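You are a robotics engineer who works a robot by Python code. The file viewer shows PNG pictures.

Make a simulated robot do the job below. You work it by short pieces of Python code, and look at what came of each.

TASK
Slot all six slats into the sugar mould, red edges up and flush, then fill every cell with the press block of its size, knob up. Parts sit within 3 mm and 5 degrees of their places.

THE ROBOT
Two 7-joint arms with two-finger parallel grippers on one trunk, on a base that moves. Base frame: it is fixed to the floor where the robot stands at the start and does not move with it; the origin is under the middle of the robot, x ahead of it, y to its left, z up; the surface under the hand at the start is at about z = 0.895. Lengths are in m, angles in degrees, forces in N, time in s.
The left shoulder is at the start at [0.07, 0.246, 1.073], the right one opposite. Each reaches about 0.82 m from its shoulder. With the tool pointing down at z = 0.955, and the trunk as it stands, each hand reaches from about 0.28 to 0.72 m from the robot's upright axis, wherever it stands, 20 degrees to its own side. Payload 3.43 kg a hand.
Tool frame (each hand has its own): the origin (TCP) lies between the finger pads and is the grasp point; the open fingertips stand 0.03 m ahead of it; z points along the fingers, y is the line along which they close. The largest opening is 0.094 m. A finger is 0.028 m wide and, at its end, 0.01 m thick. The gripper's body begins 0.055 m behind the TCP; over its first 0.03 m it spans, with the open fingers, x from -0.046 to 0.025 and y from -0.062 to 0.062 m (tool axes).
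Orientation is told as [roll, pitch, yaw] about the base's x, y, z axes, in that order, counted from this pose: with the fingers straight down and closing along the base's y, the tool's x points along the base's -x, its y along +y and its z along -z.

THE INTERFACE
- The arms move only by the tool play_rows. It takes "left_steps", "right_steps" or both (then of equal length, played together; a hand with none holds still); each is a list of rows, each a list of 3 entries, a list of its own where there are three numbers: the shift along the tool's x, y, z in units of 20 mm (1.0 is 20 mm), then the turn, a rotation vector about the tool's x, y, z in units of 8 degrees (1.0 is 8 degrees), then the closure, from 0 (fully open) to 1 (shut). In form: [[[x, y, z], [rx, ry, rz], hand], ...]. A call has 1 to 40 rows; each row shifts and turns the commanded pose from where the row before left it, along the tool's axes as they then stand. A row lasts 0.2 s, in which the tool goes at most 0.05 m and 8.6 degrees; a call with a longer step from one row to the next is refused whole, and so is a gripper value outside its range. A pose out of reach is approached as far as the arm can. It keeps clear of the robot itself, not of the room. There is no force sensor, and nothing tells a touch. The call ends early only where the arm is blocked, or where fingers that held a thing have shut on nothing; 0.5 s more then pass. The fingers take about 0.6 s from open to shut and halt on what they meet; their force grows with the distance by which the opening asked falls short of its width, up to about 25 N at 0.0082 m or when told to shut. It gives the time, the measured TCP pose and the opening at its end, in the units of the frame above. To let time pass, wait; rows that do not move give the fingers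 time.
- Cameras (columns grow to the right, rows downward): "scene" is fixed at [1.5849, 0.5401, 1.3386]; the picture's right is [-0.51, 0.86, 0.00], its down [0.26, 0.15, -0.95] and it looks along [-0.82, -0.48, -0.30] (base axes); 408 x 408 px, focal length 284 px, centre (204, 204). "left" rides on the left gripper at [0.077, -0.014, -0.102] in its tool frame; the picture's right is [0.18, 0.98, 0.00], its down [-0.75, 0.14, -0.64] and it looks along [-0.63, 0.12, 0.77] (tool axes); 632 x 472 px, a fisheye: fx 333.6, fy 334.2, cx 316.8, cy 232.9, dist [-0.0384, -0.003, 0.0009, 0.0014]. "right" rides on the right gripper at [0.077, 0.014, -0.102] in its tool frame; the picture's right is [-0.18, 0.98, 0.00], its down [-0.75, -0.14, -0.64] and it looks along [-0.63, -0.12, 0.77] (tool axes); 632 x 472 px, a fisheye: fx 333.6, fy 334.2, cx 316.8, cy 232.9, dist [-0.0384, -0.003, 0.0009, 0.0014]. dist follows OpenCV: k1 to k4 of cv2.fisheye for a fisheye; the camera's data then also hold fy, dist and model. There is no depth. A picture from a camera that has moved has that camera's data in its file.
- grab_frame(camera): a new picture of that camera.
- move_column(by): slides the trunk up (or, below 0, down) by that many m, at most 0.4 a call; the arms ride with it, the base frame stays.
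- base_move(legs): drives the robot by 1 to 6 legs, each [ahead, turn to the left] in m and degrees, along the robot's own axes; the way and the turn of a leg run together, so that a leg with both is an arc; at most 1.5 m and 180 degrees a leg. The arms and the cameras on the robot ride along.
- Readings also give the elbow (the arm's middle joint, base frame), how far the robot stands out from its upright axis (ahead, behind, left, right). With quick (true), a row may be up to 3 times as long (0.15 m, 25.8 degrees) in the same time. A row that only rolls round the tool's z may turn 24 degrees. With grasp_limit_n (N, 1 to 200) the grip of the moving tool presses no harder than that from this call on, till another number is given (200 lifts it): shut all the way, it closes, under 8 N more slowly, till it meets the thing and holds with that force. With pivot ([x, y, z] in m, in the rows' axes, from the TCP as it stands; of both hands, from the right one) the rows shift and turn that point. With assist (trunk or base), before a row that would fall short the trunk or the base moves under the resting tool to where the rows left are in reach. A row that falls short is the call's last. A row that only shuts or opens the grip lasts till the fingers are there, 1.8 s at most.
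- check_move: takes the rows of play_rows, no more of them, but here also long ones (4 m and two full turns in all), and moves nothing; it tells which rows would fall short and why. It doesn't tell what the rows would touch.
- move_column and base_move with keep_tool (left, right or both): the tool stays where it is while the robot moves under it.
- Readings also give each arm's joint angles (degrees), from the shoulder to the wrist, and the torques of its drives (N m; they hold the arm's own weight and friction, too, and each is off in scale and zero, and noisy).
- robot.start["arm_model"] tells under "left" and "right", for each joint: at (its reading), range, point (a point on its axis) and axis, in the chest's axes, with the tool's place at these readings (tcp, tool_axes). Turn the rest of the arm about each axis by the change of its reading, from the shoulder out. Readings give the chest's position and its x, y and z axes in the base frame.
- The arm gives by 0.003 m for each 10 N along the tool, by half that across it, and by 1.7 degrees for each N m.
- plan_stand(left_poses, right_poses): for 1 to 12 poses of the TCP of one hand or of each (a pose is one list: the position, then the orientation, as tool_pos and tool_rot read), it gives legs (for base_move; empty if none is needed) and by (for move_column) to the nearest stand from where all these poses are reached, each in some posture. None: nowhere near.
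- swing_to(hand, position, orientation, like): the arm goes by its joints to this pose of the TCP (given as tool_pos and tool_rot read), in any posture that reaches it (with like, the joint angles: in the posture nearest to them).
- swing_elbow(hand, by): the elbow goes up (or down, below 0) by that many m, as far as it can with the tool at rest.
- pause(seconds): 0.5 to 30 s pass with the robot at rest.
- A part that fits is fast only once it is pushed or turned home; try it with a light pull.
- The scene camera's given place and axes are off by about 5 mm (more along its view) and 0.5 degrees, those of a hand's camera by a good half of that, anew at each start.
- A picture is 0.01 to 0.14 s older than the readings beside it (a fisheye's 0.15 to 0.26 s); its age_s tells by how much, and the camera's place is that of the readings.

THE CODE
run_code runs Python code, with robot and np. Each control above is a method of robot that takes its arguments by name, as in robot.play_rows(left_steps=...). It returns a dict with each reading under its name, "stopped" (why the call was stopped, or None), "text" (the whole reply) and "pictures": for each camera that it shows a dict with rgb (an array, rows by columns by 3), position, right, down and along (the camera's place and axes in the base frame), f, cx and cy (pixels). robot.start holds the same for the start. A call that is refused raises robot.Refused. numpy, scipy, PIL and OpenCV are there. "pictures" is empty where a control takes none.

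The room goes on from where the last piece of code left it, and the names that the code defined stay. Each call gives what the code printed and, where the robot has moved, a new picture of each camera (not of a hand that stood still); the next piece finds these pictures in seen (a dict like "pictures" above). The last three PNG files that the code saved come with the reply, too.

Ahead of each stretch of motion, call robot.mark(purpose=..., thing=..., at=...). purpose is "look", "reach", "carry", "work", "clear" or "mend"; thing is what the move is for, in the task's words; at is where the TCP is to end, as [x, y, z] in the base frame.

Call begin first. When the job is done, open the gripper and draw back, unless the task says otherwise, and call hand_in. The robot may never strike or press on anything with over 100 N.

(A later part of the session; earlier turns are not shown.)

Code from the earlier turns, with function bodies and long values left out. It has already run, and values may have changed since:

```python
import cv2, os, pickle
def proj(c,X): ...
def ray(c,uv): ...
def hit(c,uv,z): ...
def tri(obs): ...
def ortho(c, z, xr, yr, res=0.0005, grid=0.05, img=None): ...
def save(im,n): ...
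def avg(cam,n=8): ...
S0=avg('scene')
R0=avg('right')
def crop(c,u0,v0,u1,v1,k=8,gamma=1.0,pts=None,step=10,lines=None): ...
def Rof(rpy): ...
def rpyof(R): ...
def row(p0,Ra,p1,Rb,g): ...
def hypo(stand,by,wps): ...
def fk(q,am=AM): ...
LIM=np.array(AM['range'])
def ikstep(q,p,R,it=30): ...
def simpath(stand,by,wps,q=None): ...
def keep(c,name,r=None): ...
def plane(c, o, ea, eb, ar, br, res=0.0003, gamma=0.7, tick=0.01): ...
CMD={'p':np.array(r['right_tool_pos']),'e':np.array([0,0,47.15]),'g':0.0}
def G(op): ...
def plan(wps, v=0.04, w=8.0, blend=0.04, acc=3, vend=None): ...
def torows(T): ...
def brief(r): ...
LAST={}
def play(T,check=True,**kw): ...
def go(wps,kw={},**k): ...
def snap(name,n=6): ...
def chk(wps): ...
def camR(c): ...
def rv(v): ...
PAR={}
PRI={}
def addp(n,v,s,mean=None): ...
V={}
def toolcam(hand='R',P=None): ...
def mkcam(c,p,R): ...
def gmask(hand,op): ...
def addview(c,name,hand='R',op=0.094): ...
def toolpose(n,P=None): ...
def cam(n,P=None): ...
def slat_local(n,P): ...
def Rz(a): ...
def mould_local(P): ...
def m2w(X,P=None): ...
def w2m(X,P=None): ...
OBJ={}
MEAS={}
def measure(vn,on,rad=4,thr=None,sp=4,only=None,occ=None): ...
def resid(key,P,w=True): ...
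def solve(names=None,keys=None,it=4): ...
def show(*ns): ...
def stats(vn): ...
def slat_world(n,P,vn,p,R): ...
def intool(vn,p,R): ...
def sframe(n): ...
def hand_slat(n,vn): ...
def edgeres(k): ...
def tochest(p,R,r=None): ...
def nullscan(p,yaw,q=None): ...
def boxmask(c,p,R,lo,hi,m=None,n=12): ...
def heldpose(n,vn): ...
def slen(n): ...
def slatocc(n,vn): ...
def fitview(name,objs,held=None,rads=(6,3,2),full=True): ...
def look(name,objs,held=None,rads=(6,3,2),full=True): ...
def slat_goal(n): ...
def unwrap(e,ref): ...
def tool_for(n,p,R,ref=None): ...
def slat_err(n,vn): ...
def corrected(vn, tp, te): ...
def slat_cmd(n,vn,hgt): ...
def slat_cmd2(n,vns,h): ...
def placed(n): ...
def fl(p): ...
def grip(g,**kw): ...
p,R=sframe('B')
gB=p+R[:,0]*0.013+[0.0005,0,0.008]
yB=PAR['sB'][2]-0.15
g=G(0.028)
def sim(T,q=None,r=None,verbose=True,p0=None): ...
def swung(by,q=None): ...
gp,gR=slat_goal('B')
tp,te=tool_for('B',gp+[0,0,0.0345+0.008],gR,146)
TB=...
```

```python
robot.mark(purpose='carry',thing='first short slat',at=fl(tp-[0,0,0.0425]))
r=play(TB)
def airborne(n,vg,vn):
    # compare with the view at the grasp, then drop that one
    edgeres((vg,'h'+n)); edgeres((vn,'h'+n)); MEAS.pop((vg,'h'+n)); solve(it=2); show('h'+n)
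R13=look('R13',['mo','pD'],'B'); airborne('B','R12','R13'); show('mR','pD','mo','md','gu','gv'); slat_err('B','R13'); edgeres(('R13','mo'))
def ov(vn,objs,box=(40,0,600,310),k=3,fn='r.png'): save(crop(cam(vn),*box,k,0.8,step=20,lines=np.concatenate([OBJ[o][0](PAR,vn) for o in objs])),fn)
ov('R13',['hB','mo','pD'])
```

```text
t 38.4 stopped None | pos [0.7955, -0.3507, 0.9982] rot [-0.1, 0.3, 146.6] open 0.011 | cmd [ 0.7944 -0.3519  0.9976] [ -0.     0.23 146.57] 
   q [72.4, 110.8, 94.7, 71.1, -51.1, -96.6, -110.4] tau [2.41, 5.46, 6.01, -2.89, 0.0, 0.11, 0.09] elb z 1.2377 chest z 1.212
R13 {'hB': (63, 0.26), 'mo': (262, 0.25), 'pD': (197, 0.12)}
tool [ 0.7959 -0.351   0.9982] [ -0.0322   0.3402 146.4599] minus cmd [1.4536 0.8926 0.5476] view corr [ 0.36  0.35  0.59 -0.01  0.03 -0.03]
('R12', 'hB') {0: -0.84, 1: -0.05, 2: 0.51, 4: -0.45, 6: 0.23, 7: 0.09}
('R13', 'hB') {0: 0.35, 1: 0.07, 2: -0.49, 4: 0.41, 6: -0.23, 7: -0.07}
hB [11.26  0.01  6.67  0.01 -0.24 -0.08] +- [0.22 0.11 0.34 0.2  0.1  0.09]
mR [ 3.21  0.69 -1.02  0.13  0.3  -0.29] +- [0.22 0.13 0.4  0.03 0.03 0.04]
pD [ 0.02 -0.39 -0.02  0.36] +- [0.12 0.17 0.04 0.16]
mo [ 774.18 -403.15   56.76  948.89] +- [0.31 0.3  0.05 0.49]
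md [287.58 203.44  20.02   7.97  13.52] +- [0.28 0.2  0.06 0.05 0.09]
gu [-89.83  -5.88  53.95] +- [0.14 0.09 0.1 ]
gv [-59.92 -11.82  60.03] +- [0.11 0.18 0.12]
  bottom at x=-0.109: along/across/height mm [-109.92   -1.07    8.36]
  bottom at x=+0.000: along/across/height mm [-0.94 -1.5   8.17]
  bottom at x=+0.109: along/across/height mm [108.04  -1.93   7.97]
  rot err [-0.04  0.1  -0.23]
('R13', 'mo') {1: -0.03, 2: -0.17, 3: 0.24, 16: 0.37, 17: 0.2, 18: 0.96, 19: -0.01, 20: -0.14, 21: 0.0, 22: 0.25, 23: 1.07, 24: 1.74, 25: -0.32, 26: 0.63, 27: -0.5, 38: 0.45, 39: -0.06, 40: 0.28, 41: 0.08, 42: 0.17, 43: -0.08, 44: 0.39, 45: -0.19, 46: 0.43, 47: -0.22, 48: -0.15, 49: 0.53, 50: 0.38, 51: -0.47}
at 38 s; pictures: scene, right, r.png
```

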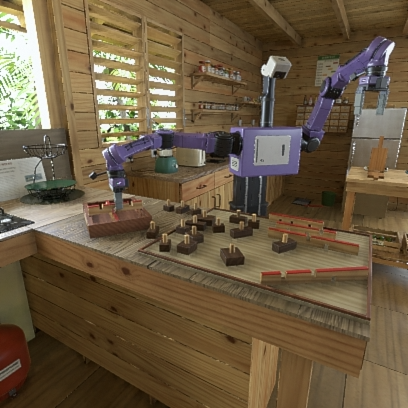

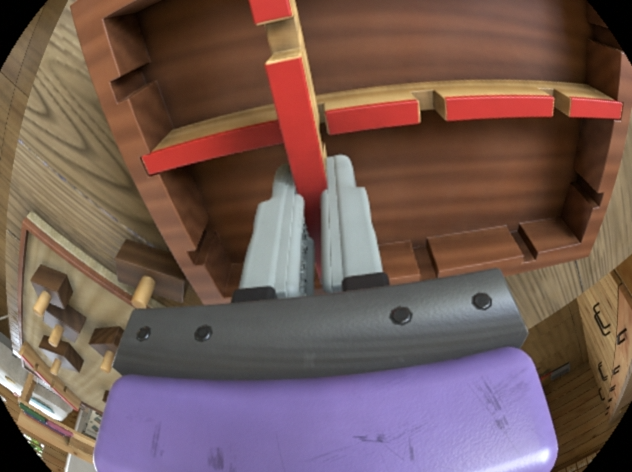

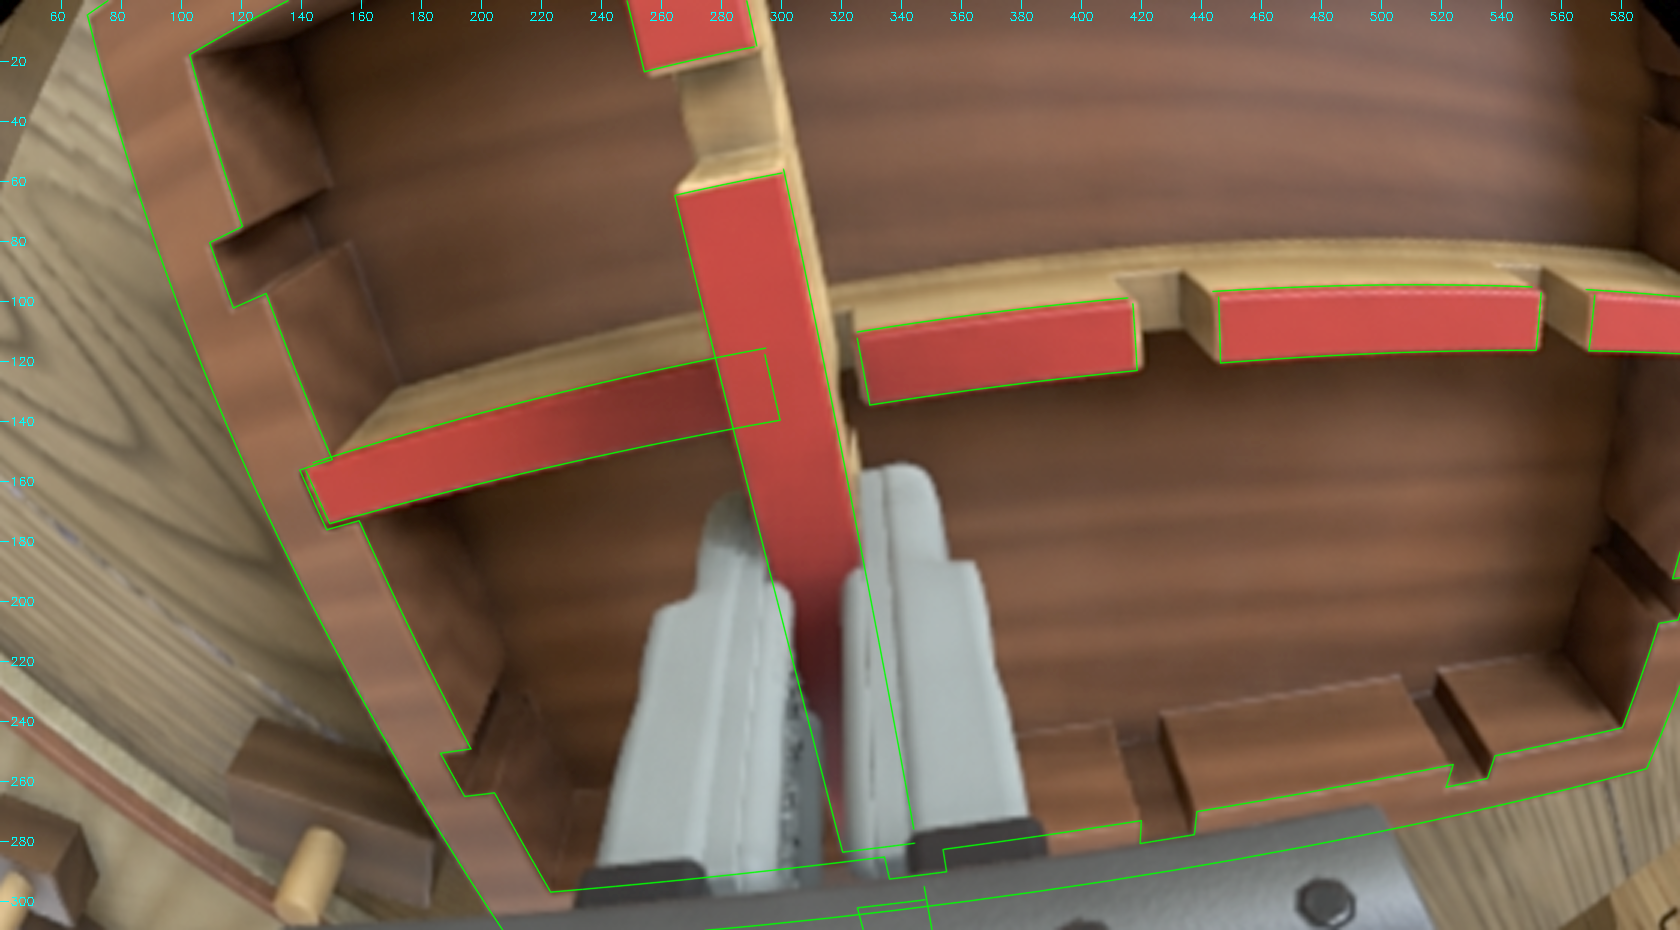

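```python
r=play(np.array([slat_cmd('B','R13',h) for h in (0.0055,0.003,0.002)]))
R14=look('R14',['mo','pD'],'B',rads=(4,2,2)); slat_err('B','R14'); show('hB')
```

```text
t 39.6 stopped None | pos [0.7931, -0.3521, 0.9906] rot [-0.3, 0.1, 146.8] open 0.0109 | cmd [ 0.7929 -0.3527  0.9915] [  0.03   0.13 146.79] 
   q [72.6, 111.0, 93.2, 71.3, -51.2, -95.0, -111.6] tau [1.78, 5.58, 6.13, -3.12, -0.03, -0.23, 0.03] elb z 1.2366 chest z 1.212
R14 {'hB': (63, 0.07), 'mo': (243, 0.24), 'pD': (199, 0.13)}
tool [ 0.7939 -0.3521  0.9892] [ -0.2112   0.2271 146.771 ] minus cmd [ 1.0553  0.5585 -2.2209] view corr [ 0.61  0.52 -0.37 -0.07 -0.01  0.03]
  bottom at x=-0.109: along/across/height mm [-108.92   -0.06   -0.84]
  bottom at x=+0.000: along/across/height mm [ 0.05  0.15 -0.83]
  bottom at x=+0.109: along/across/height mm [109.03   0.37  -0.81]
  rot err [-0.22 -0.01  0.11]
hB [11.3  -0.01  6.66  0.01 -0.23 -0.08] +- [0.21 0.11 0.32 0.2  0.1  0.08]
at 40 s; pictures: scene, right
```

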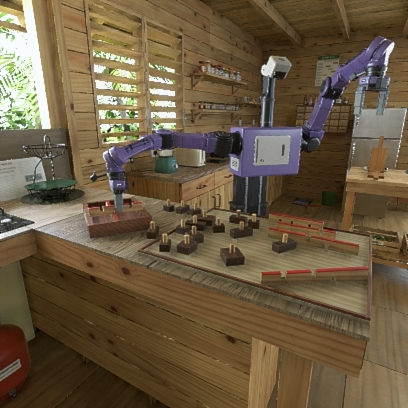

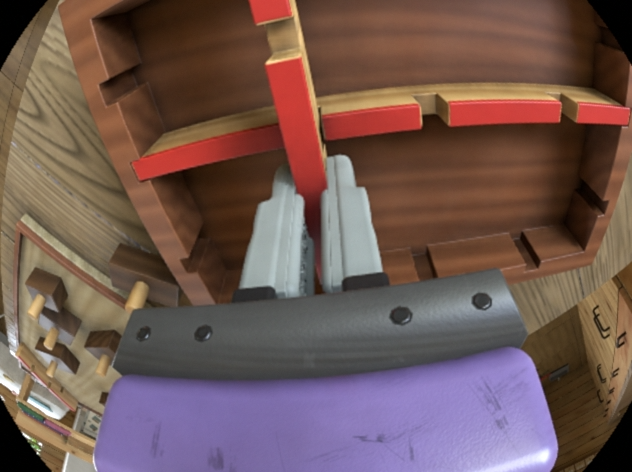

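```python
NV=[14]
def nv():
    NV[0]+=1; return 'R%d'%NV[0]
def slat_h(n,vn):
    p,R=heldpose(n,vn); gp,gR=slat_goal(n); L=slen(n)/2
    return np.array([gR.T@(p+R@[x,0,-0.0345]-gp)-[x,0,0] for x in (-L,L)])*1000
def held_ok(n,vn): return np.median(np.abs(resid((vn,'h'+n),PAR,False)))<0.35
def insert(n,vn,objs,stages=((-0.003,-0.006),(-0.011,-0.016,-0.019,-0.022),(-0.027,-0.032,-0.035,-0.036))):
    vs=[vn]
    for hs in stages:
        play(np.array([slat_cmd2(n,vs[-2:],h) for h in hs]))
        v=nv(); look(v,objs,n,rads=(4,2,2),full=False); e=slat_h(n,v); print(v,np.round(e,2).tolist()); vs.append(v)
        if e[:,2].max()>max(hs[-1]*1000,-34.5)+2.5 or not held_ok(n,v):
            edgeres((v,'h'+n)); print('NOT AS EXPECTED'); return False
    return True
print(insert('B','R14',['mo','pD']))
```

```text
t 40.4 stopped None | pos [0.7928, -0.3515, 0.9853] rot [0.0, -0.1, 146.8] open 0.011 | cmd [ 0.7931 -0.3524  0.9863] [  0.25   0.14 146.68] 
   q [72.6, 110.5, 92.4, 70.6, -51.0, -94.5, -112.1] tau [0.82, 5.65, 5.27, -4.37, -0.51, -0.54, 0.14] elb z 1.2342 chest z 1.211
R15 {'hB': (63, 0.07), 'mo': (237, 0.24), 'pD': (202, 0.13)}
tool [ 0.7935 -0.352   0.9858] [  0.0448  -0.0168 146.6408] minus cmd [ 0.3875  0.4635 -0.5308] view corr [ 0.45  0.51  0.55 -0.06 -0.   -0.14]
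R15 [[0.68, 0.51, -4.82], [0.68, 0.43, -3.88]]
t 41.9 stopped None | pos [0.7945, -0.352, 0.969] rot [0.1, 0.0, 146.7] open 0.011 | cmd [ 0.7934 -0.3524  0.9694] [  0.24   0.26 146.69] 
   q [72.8, 109.6, 89.6, 70.0, -51.6, -91.3, -113.6] tau [1.59, 6.41, 5.34, -3.66, -0.23, -0.38, 0.1] elb z 1.2325 chest z 1.211
R16 {'hB': (63, 0.09), 'mo': (224, 0.25), 'pD': (213, 0.12)}
tool [ 0.7945 -0.3525  0.9675] [  0.1571   0.0444 146.5906] minus cmd [ 1.0345 -0.0844 -1.9761] view corr [-0.15  0.17 -1.3  -0.08 -0.02 -0.08]
R16 [[-0.46, 0.58, -22.98], [-0.46, 0.3, -22.29]]
t 43.1 stopped None | pos [0.7938, -0.3524, 0.957] rot [0.0, 0.3, 146.7] open 0.011 | cmd [ 0.7934 -0.3521  0.9553] [  0.16   0.41 146.73] 
   q [72.9, 109.1, 87.4, 69.8, -52.3, -88.4, -114.7] tau [0.58, 4.75, 3.75, -3.76, 0.08, -0.64, 0.08] elb z 1.2313 chest z 1.2114
R17 {'hB': (63, 0.09), 'mo': (208, 0.26), 'pD': (209, 0.1)}
tool [ 0.7941 -0.3523  0.9555] [  0.1313   0.328  146.5906] minus cmd [ 0.702  -0.2032  0.2226] view corr [ 0.63  0.33 -0.98 -0.08  0.05 -0.13]
R17 [[-0.28, 0.58, -34.29], [-0.28, 0.25, -34.69]]
True
at 43 s; pictures: scene, right
```

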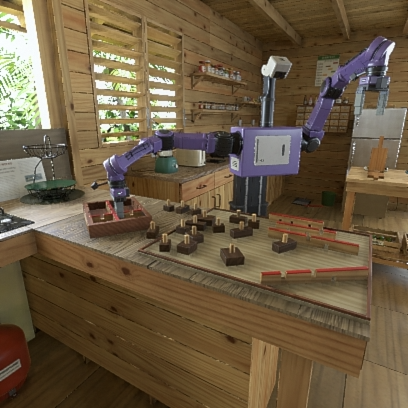

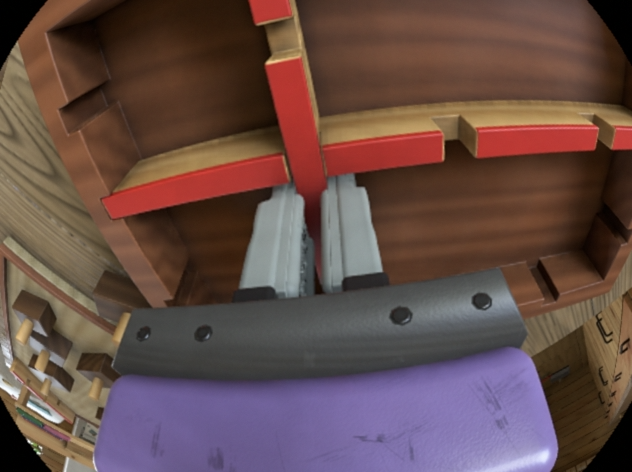

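```python
BL={0:(535,-282,87,48,36,0),1:(515,-218,0,72,36,0),2:(516,-144,-35,48,36,0),3:(797,-143,27,72,36,0),4:(617,-31,103,84,60,1),5:(692,-31,102,84,36,1),6:(749,-47,90,48,36,1),7:(666,59,130,48,36,1),
8:(789,26,62,60,48,1),9:(867,50,0,60,48,1),10:(896,-20,30,48,36,1),11:(856,205,42,72,60,1),12:(693,323,150,84,36,1),13:(661,154,145,84,36,1),14:(556,161,105,48,36,1),15:(542,88,90,72,36,1)}
addp('bd',[3,30,7,28],[2,4,2,5]); addp('zc',[899],5)   # clearance, height, knob radius, knob height; counter z
def block_edges(i,P,vn,p,R,knob=True):
    # p: centre of the top face
    cl,h,kr,kh=P['bd']/1000; a=BL[i][3]/2000-cl/2; b=BL[i][4]/2000-cl/2
    q=np.array([(-a,-b,0),(a,-b,0),(a,b,0),(-a,b,0)]); dz=np.array([0,0,-h])
    E=[(q[k],q[(k+1)%4]) for k in range(4)]+[(q[k]+dz,q[(k+1)%4]+dz) for k in range(4)]+[(q[k],q[k]+dz) for k in range(4)]
    cl_=R.T@(cam(vn,P)['position']-p); an=np.arctan2(cl_[1],cl_[0]); da=np.arccos(min(.99,kr/np.hypot(*cl_[:2])))
    for s in (1,-1):
        u=kr*np.array([np.cos(an+s*da),np.sin(an+s*da),0]); E.append((u,u+[0,0,kh]))
    for z,angs in ((kh,(130,180,230)),(0,(-50,0,50))):
        for g in np.radians(angs):
            u=kr*np.array([np.cos(an+g),np.sin(an+g),0]); t=np.array([-u[1],u[0],0])*0.55; E.append((u-t+[0,0,z],u+t+[0,0,z]))
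    return np.array(E)@R.T+p
def bpose(i,P=None):
    P=P or PAR; b=P['b%d'%i]; z=(P['sz'][0]-34.5 if BL[i][5] else P['zc'][0])+P['bd'][1]
    return np.array([b[0],b[1],z])/1000,Rz(b[2])
for i,b in BL.items():
    addp('b%d'%i,b[:3],[10,10,10]); OBJ['b%d'%i]=(lambda P,vn,i=i: block_edges(i,P,vn,*bpose(i,P)),'any',['b%d'%i,'bd','sz','zc'])
def bhalf(i): return BL[i][3]/2000-PAR['bd'][0]/2000,BL[i][4]/2000-PAR['bd'][0]/2000
def knobmask(c,p,R,m):
    kr,kh=PAR['bd'][2:]/1000; t=np.linspace(0,6.28,16); X=np.array([[kr*np.cos(u),kr*np.sin(u),z] for u in t for z in (0,kh)])@R.T+p
    if (((X-c['position'])@c['along'])>0).all(): cv2.fillConvexPoly(m,cv2.convexHull(np.round(proj(c,X)).astype(np.int32)),1)
    return m
def blockmask(c,i,p,R,m=None):
    a,b=bhalf(i); return knobmask(c,p,R,boxmask(c,p,R,(-a,-b,-PAR['bd'][1]/1000),(a,b,0),m,n=3))
FREE=set(range(16)); SFREE=set('ACEF')
def measure_block(vn,i,rad,on=None,pose=None,slats=None,others=None,bottom=True,extra=None):
    on=on or 'b%d'%i; p,R=pose or bpose(i); c=cam(vn); a,b=bhalf(i); l=R.T@(c['position']-p)
    uv=proj(c,p)
    if not(-40<uv[0]<670 and -40<uv[1]<480) or (p-c['position'])@c['along']<0.03: return 0
    vis=[l[1]<-b,l[0]>a,l[1]>b,l[0]<-a]
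    only=[k for k in range(4) if not vis[k]]+([4+k for k in range(4) if vis[k]]+[8+k for k in range(4) if vis[k]!=vis[k-1]] if bottom else [])
    occ=np.zeros((472,632),np.uint8) if extra is None else extra.copy(); d=np.linalg.norm((p-c['position'])[:2])
    for j in (FREE if others is None else others):
        if j!=i and np.linalg.norm(bpose(j)[0]-p)<0.2: blockmask(c,j,*bpose(j),occ)
    for n in (SFREE if slats is None else slats):
        L=slen(n)/2; boxmask(c,*sframe(n),(-L,-.006,-.0345),(L,.006,0),occ)
    K=np.ones((5,5),np.uint8); out=[]
    if measure(vn,on,rad,thr=5,only=only,occ=cv2.dilate(knobmask(c,p,R,occ.copy()),K)): out.append(MEAS[vn,on])
    if measure(vn,on,rad,thr=8,only=[12,13]): out.append(MEAS[vn,on])
    if measure(vn,on,rad,thr=8,only=range(14,20),sp=1000): out.append(MEAS[vn,on])
    if out and sum(map(len,out))>=8: MEAS[vn,on]=np.concatenate(out); return len(MEAS[vn,on])
    MEAS.pop((vn,on),None); return 0
import time; t0=time.time()
bv=['R0','R1','R2','R3','R4','L0','L1','L2','R7','R5','R13']
for rad in (5,4,3,2):
    for vn in bv:
        for i in range(16): measure_block(vn,i,rad,slats='ABCDEF')
    solve(['b%d'%i for i in range(16)]+['bd','zc'],[k for k in MEAS if k[1][0]=='b'],it=2)
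print(time.time()-t0)
show('bd','zc',*['b%d'%i for i in range(16)])
for vn in bv: stats(vn)
ov('R3',['b%d'%i for i in range(3,16)],(70,30,360,250),5,'l.png')
ov('R5',['b12'],(5,85,170,210),8,'r.png')
ov('R0',['b0','b1','b2'],(230,125,395,215),8,'s.png')
```

```text
6.11920428276062
bd [ 2.14 25.77  7.38 26.62] +- [0.06 0.1  0.04 0.17]
zc [895.05] +- [0.14]
b0 [ 534.1  -290.46   81.17] +- [0.13 0.15 0.59]
b1 [ 514.92 -221.6    -1.76] +- [0.12 0.11 0.34]
b2 [ 516.48 -145.53  -34.31] +- [0.13 0.12 0.63]
b3 [ 801.36 -143.57   54.37] +- [0.22 0.23 0.66]
b4 [618.63 -34.81 104.17] +- [0.1  0.11 0.26]
b5 [694.42 -34.32 101.15] +- [0.13 0.15 0.38]
b6 [752.33 -52.36  88.97] +- [0.19 0.19 0.93]
b7 [669.71  58.59 128.75] +- [0.17 0.16 0.84]
b8 [793.73  25.51  61.78] +- [0.23 0.31 0.9 ]
b9 [873.5   48.09   0.48] +- [0.19 0.2  0.58]
b10 [903.47 -20.67  27.67] +- [0.17 0.3  1.4 ]
b11 [857.29 207.3   43.06] +- [0.14 0.12 0.39]
b12 [694.48 326.22 151.58] +- [0.09 0.05 0.16]
b13 [662.62 153.35 144.22] +- [0.12 0.1  0.28]
b14 [556.55 161.54 106.63] +- [0.1  0.11 0.51]
b15 [541.02  86.39  91.05] +- [0.09 0.11 0.29]
R0 {'sA': (21, 0.09), 'sB': (11, 0.02), 'sC': (15, 0.09), 'sD': (17, 0.06), 'sE': (20, 0.18), 'sF': (10, 0.2), 'b0': (22, 0.34), 'b1': (37, 0.51), 'b2': (18, 0.41), 'b14': (17, 0.33), 'b15': (25, 0.32), 'b4': (8, 0.42), 'b12': (14, 0.31)}
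R1 {'sA': (36, 0.06), 'sB': (24, 0.07), 'sC': (28, 0.06), 'sD': (31, 0.03), 'sE': (35, 0.13), 'sF': (20, 0.16), 'mo': (66, 0.17), 'b0': (17, 0.28), 'b1': (30, 0.45), 'b2': (20, 0.41), 'b15': (21, 0.15), 'b3': (10, 1.3), 'b4': (11, 0.44), 'b5': (8, 0.3), 'b6': (8, 0.27), 'b12': (15, 0.19), 'b13': (11, 0.19), 'b14': (11, 0.15)}
R2 {'sA': (36, 0.09), 'sB': (25, 0.07), 'sC': (28, 0.06), 'sD': (29, 0.04), 'sE': (35, 0.09), 'sF': (24, 0.11), 'mo': (119, 0.22), 'b0': (21, 0.41), 'b1': (31, 0.54), 'b2': (20, 0.43), 'b4': (26, 0.15), 'b15': (25, 0.11), 'b14': (16, 0.15), 'b6': (8, 0.36), 'b3': (10, 1.19), 'b10': (8, 0.26), 'b12': (17, 0.15), 'b13': (21, 0.16)}
R3 {'sA': (61, 0.07), 'sB': (30, 0.07), 'sC': (42, 0.06), 'sD': (48, 0.06), 'sE': (66, 0.15), 'sF': (46, 0.12), 'mo': (59, 0.11), 'b4': (34, 0.16), 'b5': (25, 0.08), 'b7': (21, 0.15), 'b12': (24, 0.2), 'b13': (31, 0.12), 'b14': (23, 0.18), 'b15': (32, 0.2), 'b6': (11, 0.13), 'b8': (19, 0.19), 'b3': (15, 1.12), 'b9': (10, 0.49), 'b10': (11, 0.25), 'b11': (8, 0.1)}
R4 {'sA': (66, 0.09), 'sB': (69, 0.09), 'sC': (91, 0.13), 'sD': (103, 0.13), 'sE': (112, 0.13), 'sF': (35, 0.07), 'b11': (47, 0.31), 'b12': (53, 0.12)}
L0 {'sA': (84, 0.08), 'sB': (62, 0.06), 'sC': (66, 0.06), 'sD': (76, 0.07), 'sE': (84, 0.19), 'sF': (8, 0.08), 'mo': (49, 0.06), 'b0': (10, 0.15), 'b1': (22, 0.33), 'b2': (20, 0.31), 'b4': (41, 0.33), 'b9': (11, 0.29), 'b11': (27, 0.18), 'b12': (29, 0.17), 'b13': (38, 0.19), 'b14': (31, 0.11), 'b15': (41, 0.09), 'b5': (9, 0.15)}
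L1 {'sA': (66, 0.12), 'sB': (50, 0.09), 'sC': (56, 0.09), 'sD': (63, 0.06), 'sE': (72, 0.1), 'sF': (24, 0.07), 'mo': (102, 0.06), 'b2': (16, 0.26), 'b4': (35, 0.21), 'b7': (20, 0.17), 'b12': (30, 0.19), 'b13': (32, 0.12), 'b15': (30, 0.11), 'b5': (21, 0.13), 'b0': (8, 0.22), 'b1': (19, 0.39), 'b9': (12, 0.22), 'b11': (26, 0.22), 'b14': (21, 0.12)}
L2 {'sA': (11, 0.18), 'sB': (52, 0.13), 'sC': (56, 0.13), 'sD': (64, 0.09), 'sE': (72, 0.05), 'sF': (31, 0.11), 'mo': (103, 0.08), 'b4': (36, 0.25), 'b5': (31, 0.11), 'b7': (25, 0.18), 'b11': (28, 0.17), 'b12': (32, 0.16), 'b13': (33, 0.24), 'b6': (17, 0.09), 'b1': (10, 0.35), 'b0': (11, 0.32), 'b2': (8, 0.51), 'b3': (11, 1.54), 'b8': (11, 0.24), 'b9': (10, 0.24), 'b14': (24, 0.31), 'b15': (28, 0.2)}
R7 {'hD': (70, 0.09), 'mo': (267, 0.26), 'b0': (26, 0.41), 'b1': (30, 0.43), 'b2': (20, 0.22), 'b4': (34, 0.35), 'b5': (22, 0.31), 'b6': (10, 0.26)}
R5 {'sB': (115, 0.07), 'sC': (91, 0.15), 'sD': (118, 0.12), 'sE': (78, 0.05), 'sA': (102, 0.12), 'sF': (52, 0.07), 'b12': (92, 0.15)}
R13 {'hB': (63, 0.06), 'mo': (262, 0.24), 'pD': (197, 0.11), 'b8': (14, 0.36), 'b9': (21, 0.34), 'b10': (29, 0.4), 'b11': (21, 0.6), 'b3': (12, 1.44)}
at 43 s; pictures: l.png, r.png, s.png
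```

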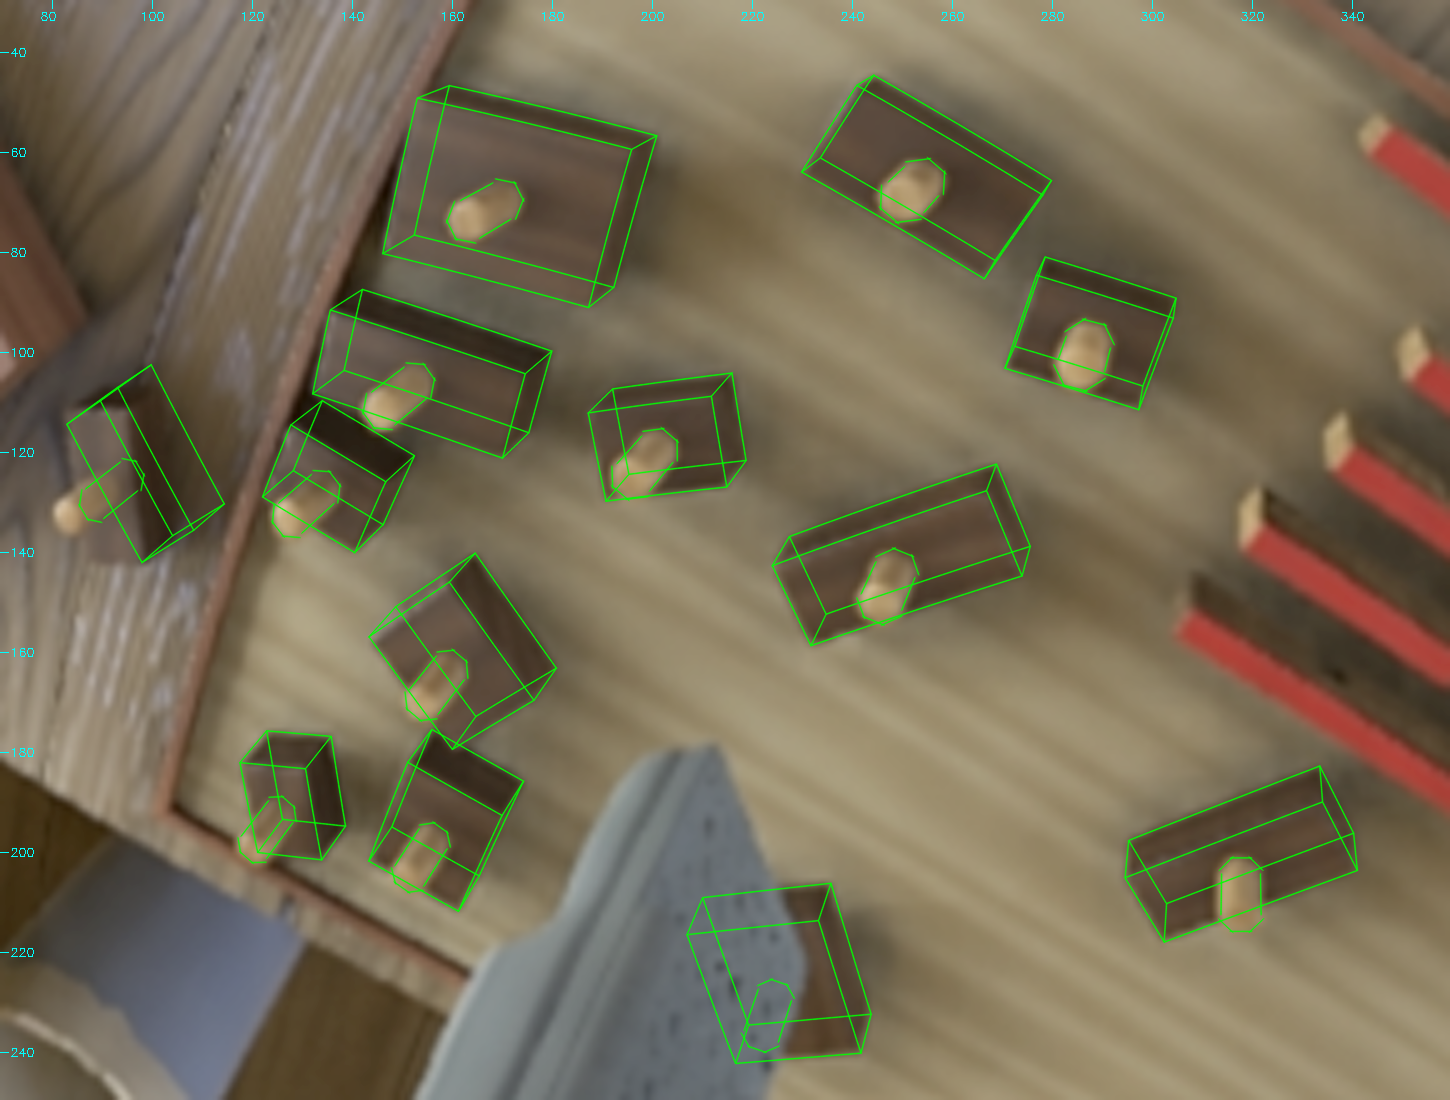

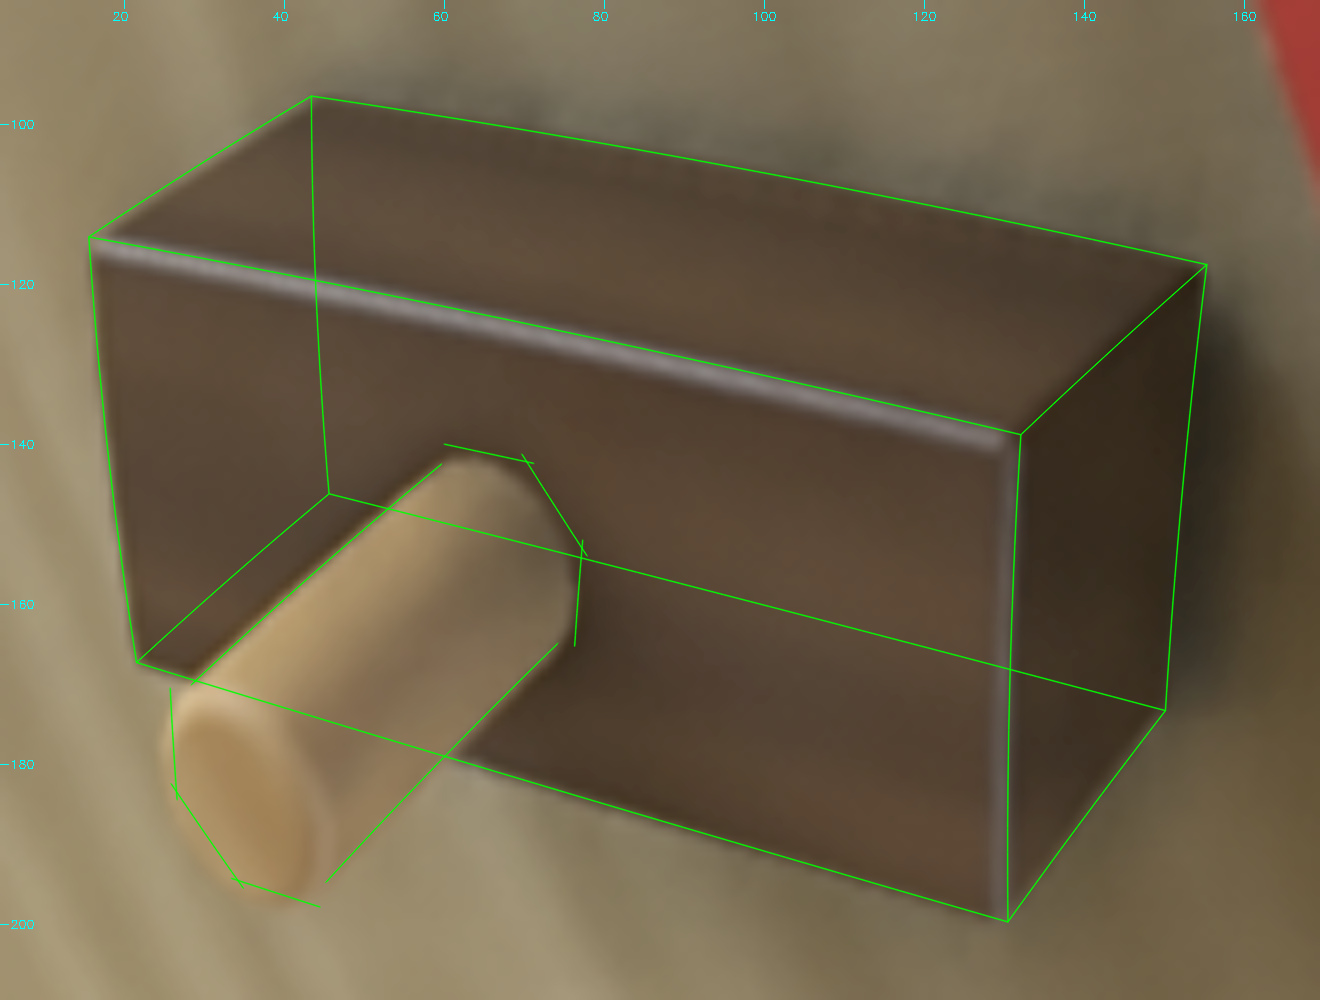

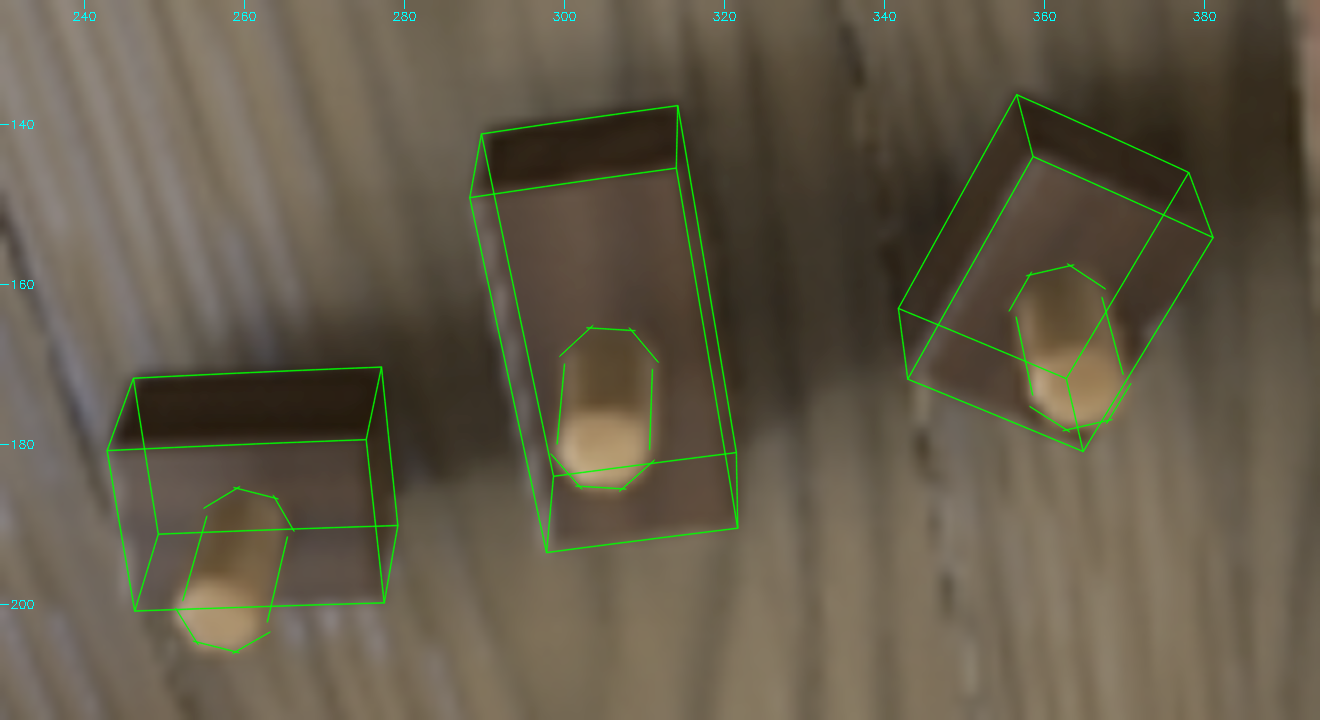

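```python
addp('b3',[807,-153,27],[10,10,10])
for rad in (5,3,2):
    for vn in bv: measure_block(vn,3,rad,slats='ABCDEF')
    solve(['b3'],[k for k in MEAS if k[1]=='b3'],it=2)
show('b3'); print([(k[0],round(float(np.median(np.abs(resid(k,PAR,False)))),2)) for k in MEAS if k[1]=='b3'])
for poses in ([[0.84,0.466,0.95,0,0,127]],[[0.84,0.466,0.95,0,0,127],[0.84,0.1,0.95,0,0,127]],[[0.534,-0.29,0.96,0,0,0],[0.516,-0.145,0.96,0,0,0],[0.857,-0.43,0.98,0,0,0],[0.78,-0.55,0.98,0,0,0]]):
    print(robot.plan_stand(right_poses=poses)['text'])
print(LAST['r']['robot x, y, heading'],LAST['r']['stands out'])
for d in (0.24,0.26,0.28,0.3,0.58,0.6,0.61,0.62,0.63,0.64):
    q,e,el=ikstep([110,10,30,60,-20,-70,30],np.array([0.07+d,-0.246,0.975-1.213]),Rof([0,0,0]),300); print(d,np.round(q),round(e,4))
save(ortho(R0,0.0,(-0.2,1.0),(-2.0,1.0),0.002,0.2),'r.png')
save(ortho(S0,0.0,(-2.2,0.6),(-2.0,1.0),0.003,0.2),'s.png')
```

```text
b3 [ 812.4  -154.01   25.9 ] +- [0.11 0.16 0.5 ]
[('R2', 0.32), ('R13', 0.49), ('R1', 0.34), ('R3', 0.27), ('L2', 0.38), ('R7', 0.28)]
legs: [[0.0, 33.7], [0.5408, 0.0], [0.0, -33.7]]
by: 0.0
legs: [[0.0, 23.2], [0.5712, 0.0], [0.0, -23.2]]
by: 0.0
legs: [[0.0, 45.0], [-0.3182, 0.0], [0.0, -45.0]]
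by: 0.0
[0.0748, -0.0025, 46.8] [0.571, 0.272, 0.32, 0.869]
0.24 [159.  27.   4. 144. -52. -36.  61.] 0.0067
0.26 [159.  20.   4. 142. -43. -30.  52.] 0.0001
0.28 [157.  21.   5. 138. -41. -33.  51.] 0.0
0.3 [154.  22.   6. 133. -40. -35.  50.] 0.0001
0.58 [111.  15.  28.  55. -14. -76.  36.] 0.0002
0.6 [105.  12.  30.  43. -12. -81.  35.] 0.0001
0.61 [102.  10.  31.  36. -10. -85.  34.] 0.0001
0.62 [ 97.   7.  33.  25.  -8. -90.  33.] 0.0
0.63 [ 94.   3.  19.  16.   9. -93.  30.] 0.0047
0.64 [ 92.   2.  19.  12.  10. -95.  30.] 0.0138
at 43 s; pictures: scene, r.png, s.png
```

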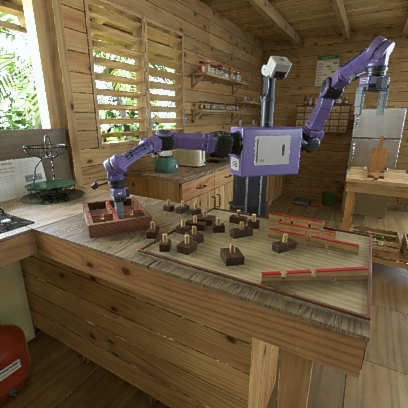

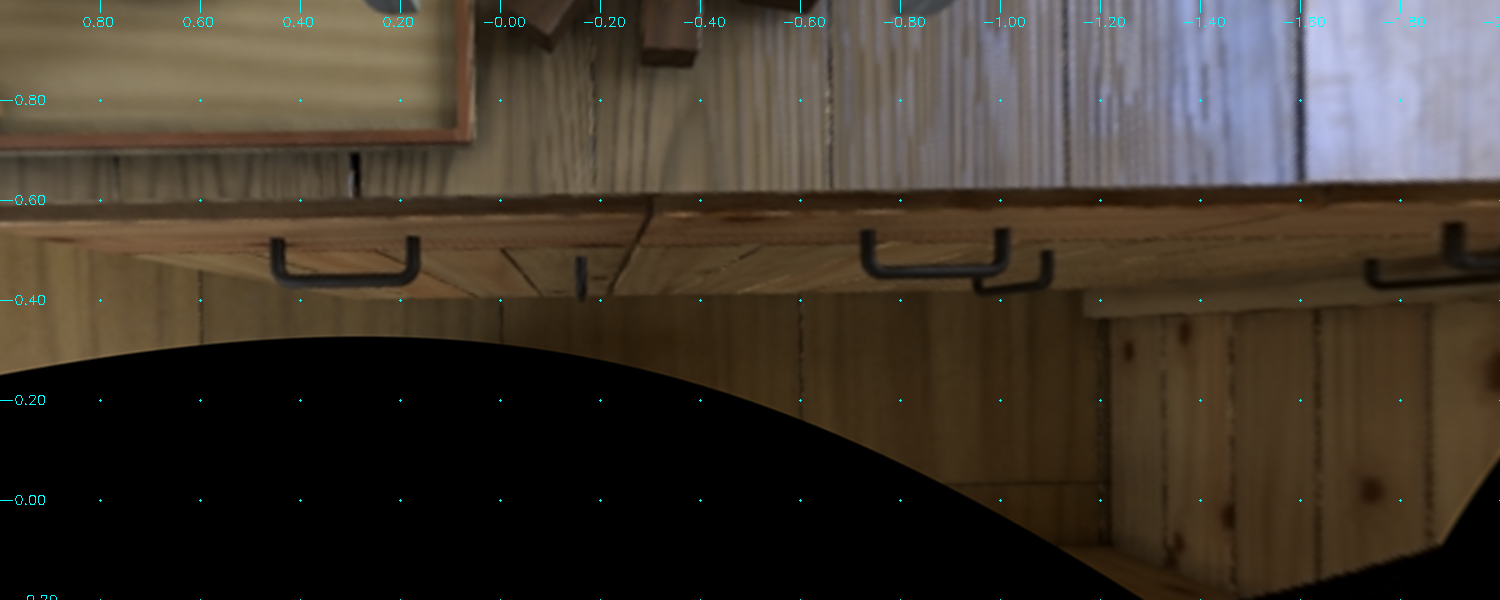

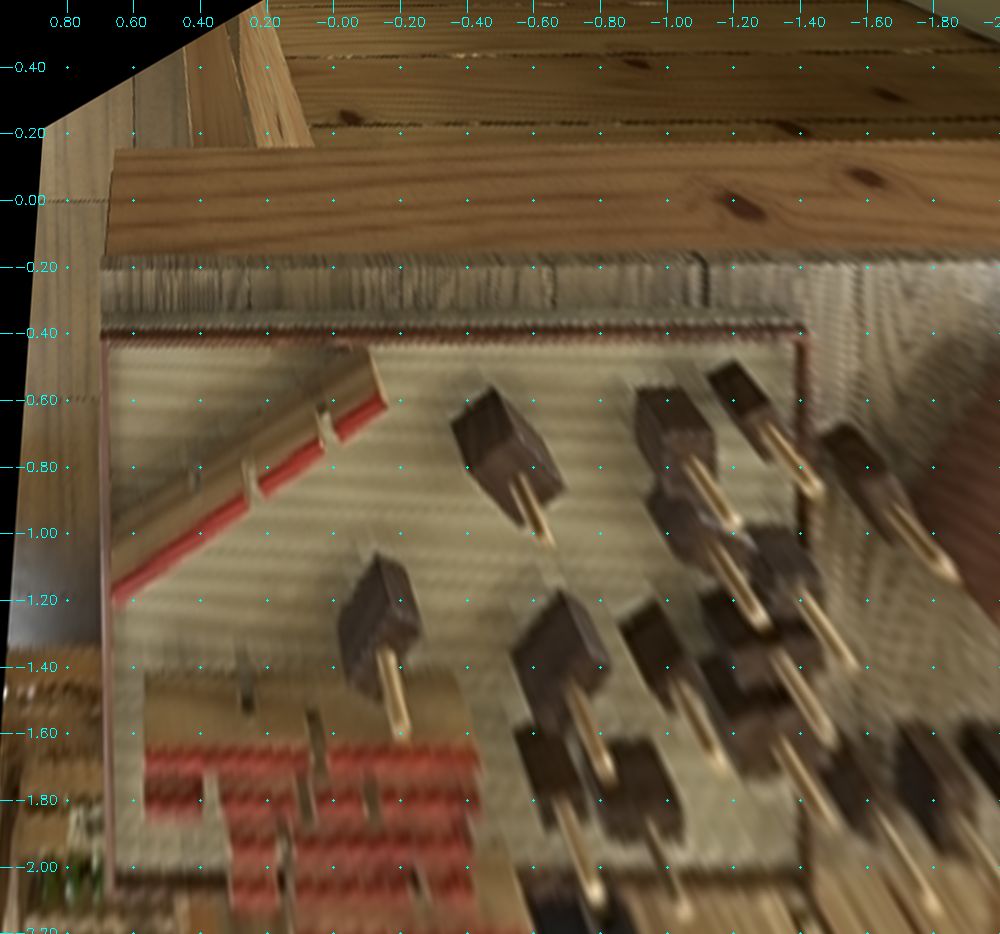

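```python
print('side cabinet corner',hit(S0,[181,183],0.895),hit(S0,[127,172.5],0.895))
placed('B'); g=G(0.028)
robot.mark(purpose='clear',thing='first short slat',at=fl(CMD['p']+[0,0,0.11]))
grip(g)
r=go([(CMD['p']+[0,0,0.06],CMD['e'],g),(CMD['p']+[0,0,0.12],[0,0,125],g)],blend=0.02)
v=nv(); look(v,['mo','pD','pB']); show('pB','pD','mo')
def base(legs):
    r0=LAST['r']; r=robot.base_move(legs=legs); LAST['r']=r
    CMD['p']=np.array(r['right_tool_pos']); CMD['e']=unwrap(r['right_tool_rot'],CMD['e'][2]+sum(l[1] for l in legs))
    brief(r); print(r['robot x, y, heading'],r['chest position'])
    if r['stopped']: print(r['text']); raise RuntimeError('stopped')
    return r
p,R=sframe('F'); gF=p+R[:,0]*0.017+[0,0,0.008]; yF=PAR['sF'][2]
robot.mark(purpose='reach',thing='second long slat',at=fl(gF))
base([[0,22],[0.10,28]])
TF=plan([(gF+[0,0,0.075],yF,g),(gF,yF,g)],v=0.03,blend=0.03); sim(TF)
```

```text
side cabinet corner [ 0.0105 -0.5656  0.895 ] [-0.0795 -1.1643  0.895 ]
t 43.8 stopped None | pos [0.7923, -0.3525, 0.9545] rot [0.0, 0.3, 146.7] open 0.0281 | cmd [ 0.7934 -0.3521  0.9553] [  0.16   0.41 146.73] 
   q [72.9, 109.3, 87.1, 70.1, -52.4, -88.0, -114.8] tau [2.03, 4.83, 6.18, -3.6, 0.05, -0.03, 0.12] elb z 1.2313 chest z 1.2113
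t 45.4 stopped None | pos [0.7932, -0.3522, 1.0757] rot [-0.1, 0.0, 125.2] open 0.0281 | cmd [ 0.7934 -0.3521  1.0753] [  0.   0. 125.] 
   q [68.1, 112.2, 109.2, 70.2, -45.6, -111.7, -82.3] tau [1.39, 5.67, 6.77, -2.98, 0.11, -0.07, 0.18] elb z 1.2548 chest z 1.2116
R18 {'mo': (301, 0.3), 'pD': (145, 0.08), 'pB': (83, 0.07)}
tool [ 0.7935 -0.3527  1.0732] [  0.001    0.0027 125.4837] minus cmd [ 0.0785 -0.6067 -2.1573] view corr [ 0.2  -0.29 -1.99 -0.03  0.05  0.3 ]
pB [-0.28  0.34 -0.07  0.01] +- [0.12 0.12 0.07 0.25]
pD [-0.01 -0.6   0.    0.54] +- [0.08 0.1  0.02 0.1 ]
mo [ 773.92 -403.32   56.75  949.7 ] +- [0.24 0.22 0.04 0.39]
t 54.6 stopped None | pos [0.8101, 0.4179, 1.0755] rot [-0.1, 0.1, 175.1] open 0.0281 | cmd [0.8101 0.4179 1.0755] [ -0.1   0.1 175.1] 
   q [68.2, 112.2, 109.2, 70.2, -45.6, -111.7, -82.4] tau [2.18, 6.14, 6.24, -2.43, 0.11, 0.07, 0.04] elb z 1.2503 chest z 1.2114
[0.076, 0.0928, 96.8] [0.0804, 0.0967, 1.2114]
sim rows 10 q [ 57.  94. 102.  47. -47. -91. -52.] elbow end 1.212 min 1.212 err 0.0002 dq 6 margins [102.  35.  36.  45. 115.  53.  91.]
at 55 s; pictures: scene, right, left
```

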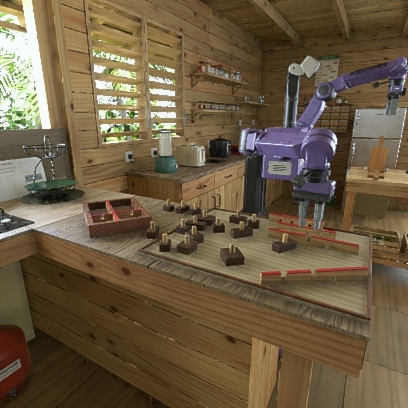

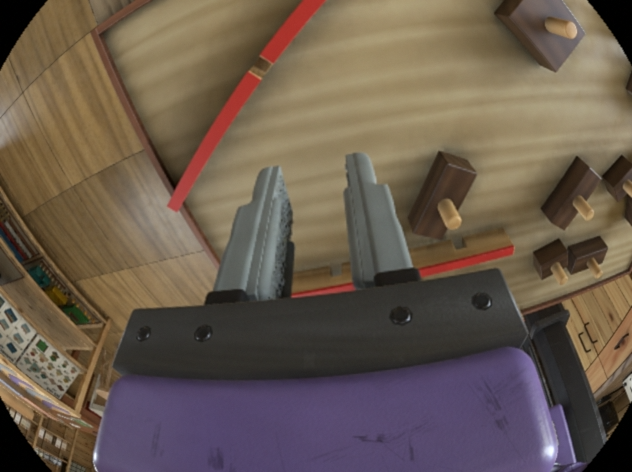

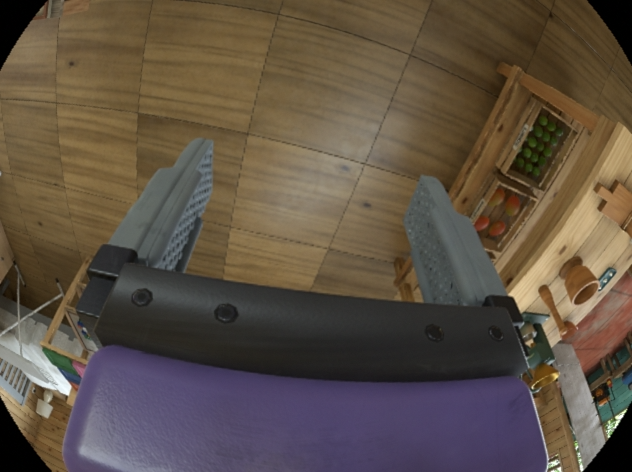

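```python
for n in V: PRI['v'+n][1][:]=[.9,.9,1.0,.08,.08,.13]
_addview=addview
def addview(c,name,hand='R',op=0.094):
    _addview(c,name,hand,op); PRI['v'+name][1][:]=[.9,.9,1.0,.08,.08,.13]
def addblocks(vn,rads=(3,2),maxd=0.45,**k):
    c=cam(vn); ids=[i for i in FREE if np.linalg.norm(bpose(i)[0]-c['position'])<maxd]
    for rad in rads:
        for i in ids: measure_block(vn,i,rad,**k)
        solve(['v'+vn],[q for q in MEAS if q[0]==vn],it=2)
v=nv(); look(v,['sF','sE']); addblocks(v); solve(it=2); stats(v); show('sF','mR','bd')
p,R=sframe('F'); gF=p+R[:,0]*0.018+[0,0,0.008]; yF=PAR['sF'][2]
tp,te=corrected(v,gF,np.array([0,0,yF]))
r=go([(tp+[0,0,0.075],te,g),(tp,te,g)],v=0.03,blend=0.03)
f0=robot.grab_frame(camera='right')['pictures']['right']
v=nv(); c=look(v,['sF','sE']); pp,RR=intool(v,*sframe('F')); print(pp,RR)
print('first vs later frame shift',cv2.phaseCorrelate(f0['rgb'][:150,100:530,0].astype(float),c['rgb'][:150,100:530,0].astype(float)))
```

```text
R19 {'sF': (117, 0.1), 'sE': (29, 0.11)}
tool [0.81   0.4182 1.0747] [ -0.0906   0.0174 175.1094] minus cmd [-0.1473  0.3306 -0.7676] view corr [-1.04  0.9  -0.48  0.02  0.03  0.02]
R19 {'sF': (117, 0.1), 'sE': (29, 0.21), 'b11': (50, 0.34), 'b12': (41, 0.36), 'b13': (46, 0.21)}
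sF [852.56 452.48 126.87] +- [0.42 0.39 0.06]
mR [ 3.07  0.74 -1.44  0.13  0.33 -0.26] +- [0.22 0.13 0.35 0.02 0.02 0.04]
bd [ 2.53 26.73  7.4  26.6 ] +- [0.07 0.11 0.04 0.17]
t 57.1 stopped None | pos [0.8414, 0.4671, 0.9486] rot [0.0, -0.2, 126.9] open 0.0281 | cmd [0.8423 0.4667 0.9502] [ -0.06   0.02 126.88] 
   q [59.4, 93.7, 99.6, 46.6, -46.8, -91.1, -51.9] tau [4.44, 8.89, 3.97, -3.59, 0.11, 0.05, 0.06] elb z 1.2072 chest z 1.2116
R20 {'sF': (108, 0.06), 'sE': (51, 0.15)}
tool [0.8418 0.467  0.9498] [  0.0265  -0.1548 126.8092] minus cmd [-0.4808  0.3457 -0.4315] view corr [ 0.09 -0.33  1.49  0.    0.   -0.07]
[18.0233  0.0608  8.1043] [[-1.      0.0014 -0.0027]
 [ 0.0014  1.      0.0005]
 [ 0.0027  0.0005 -1.    ]]
first vs later frame shift ((0.009163363006251757, -0.01801295854014029), 0.9183840051902834)
at 57 s; pictures: scene, right
```

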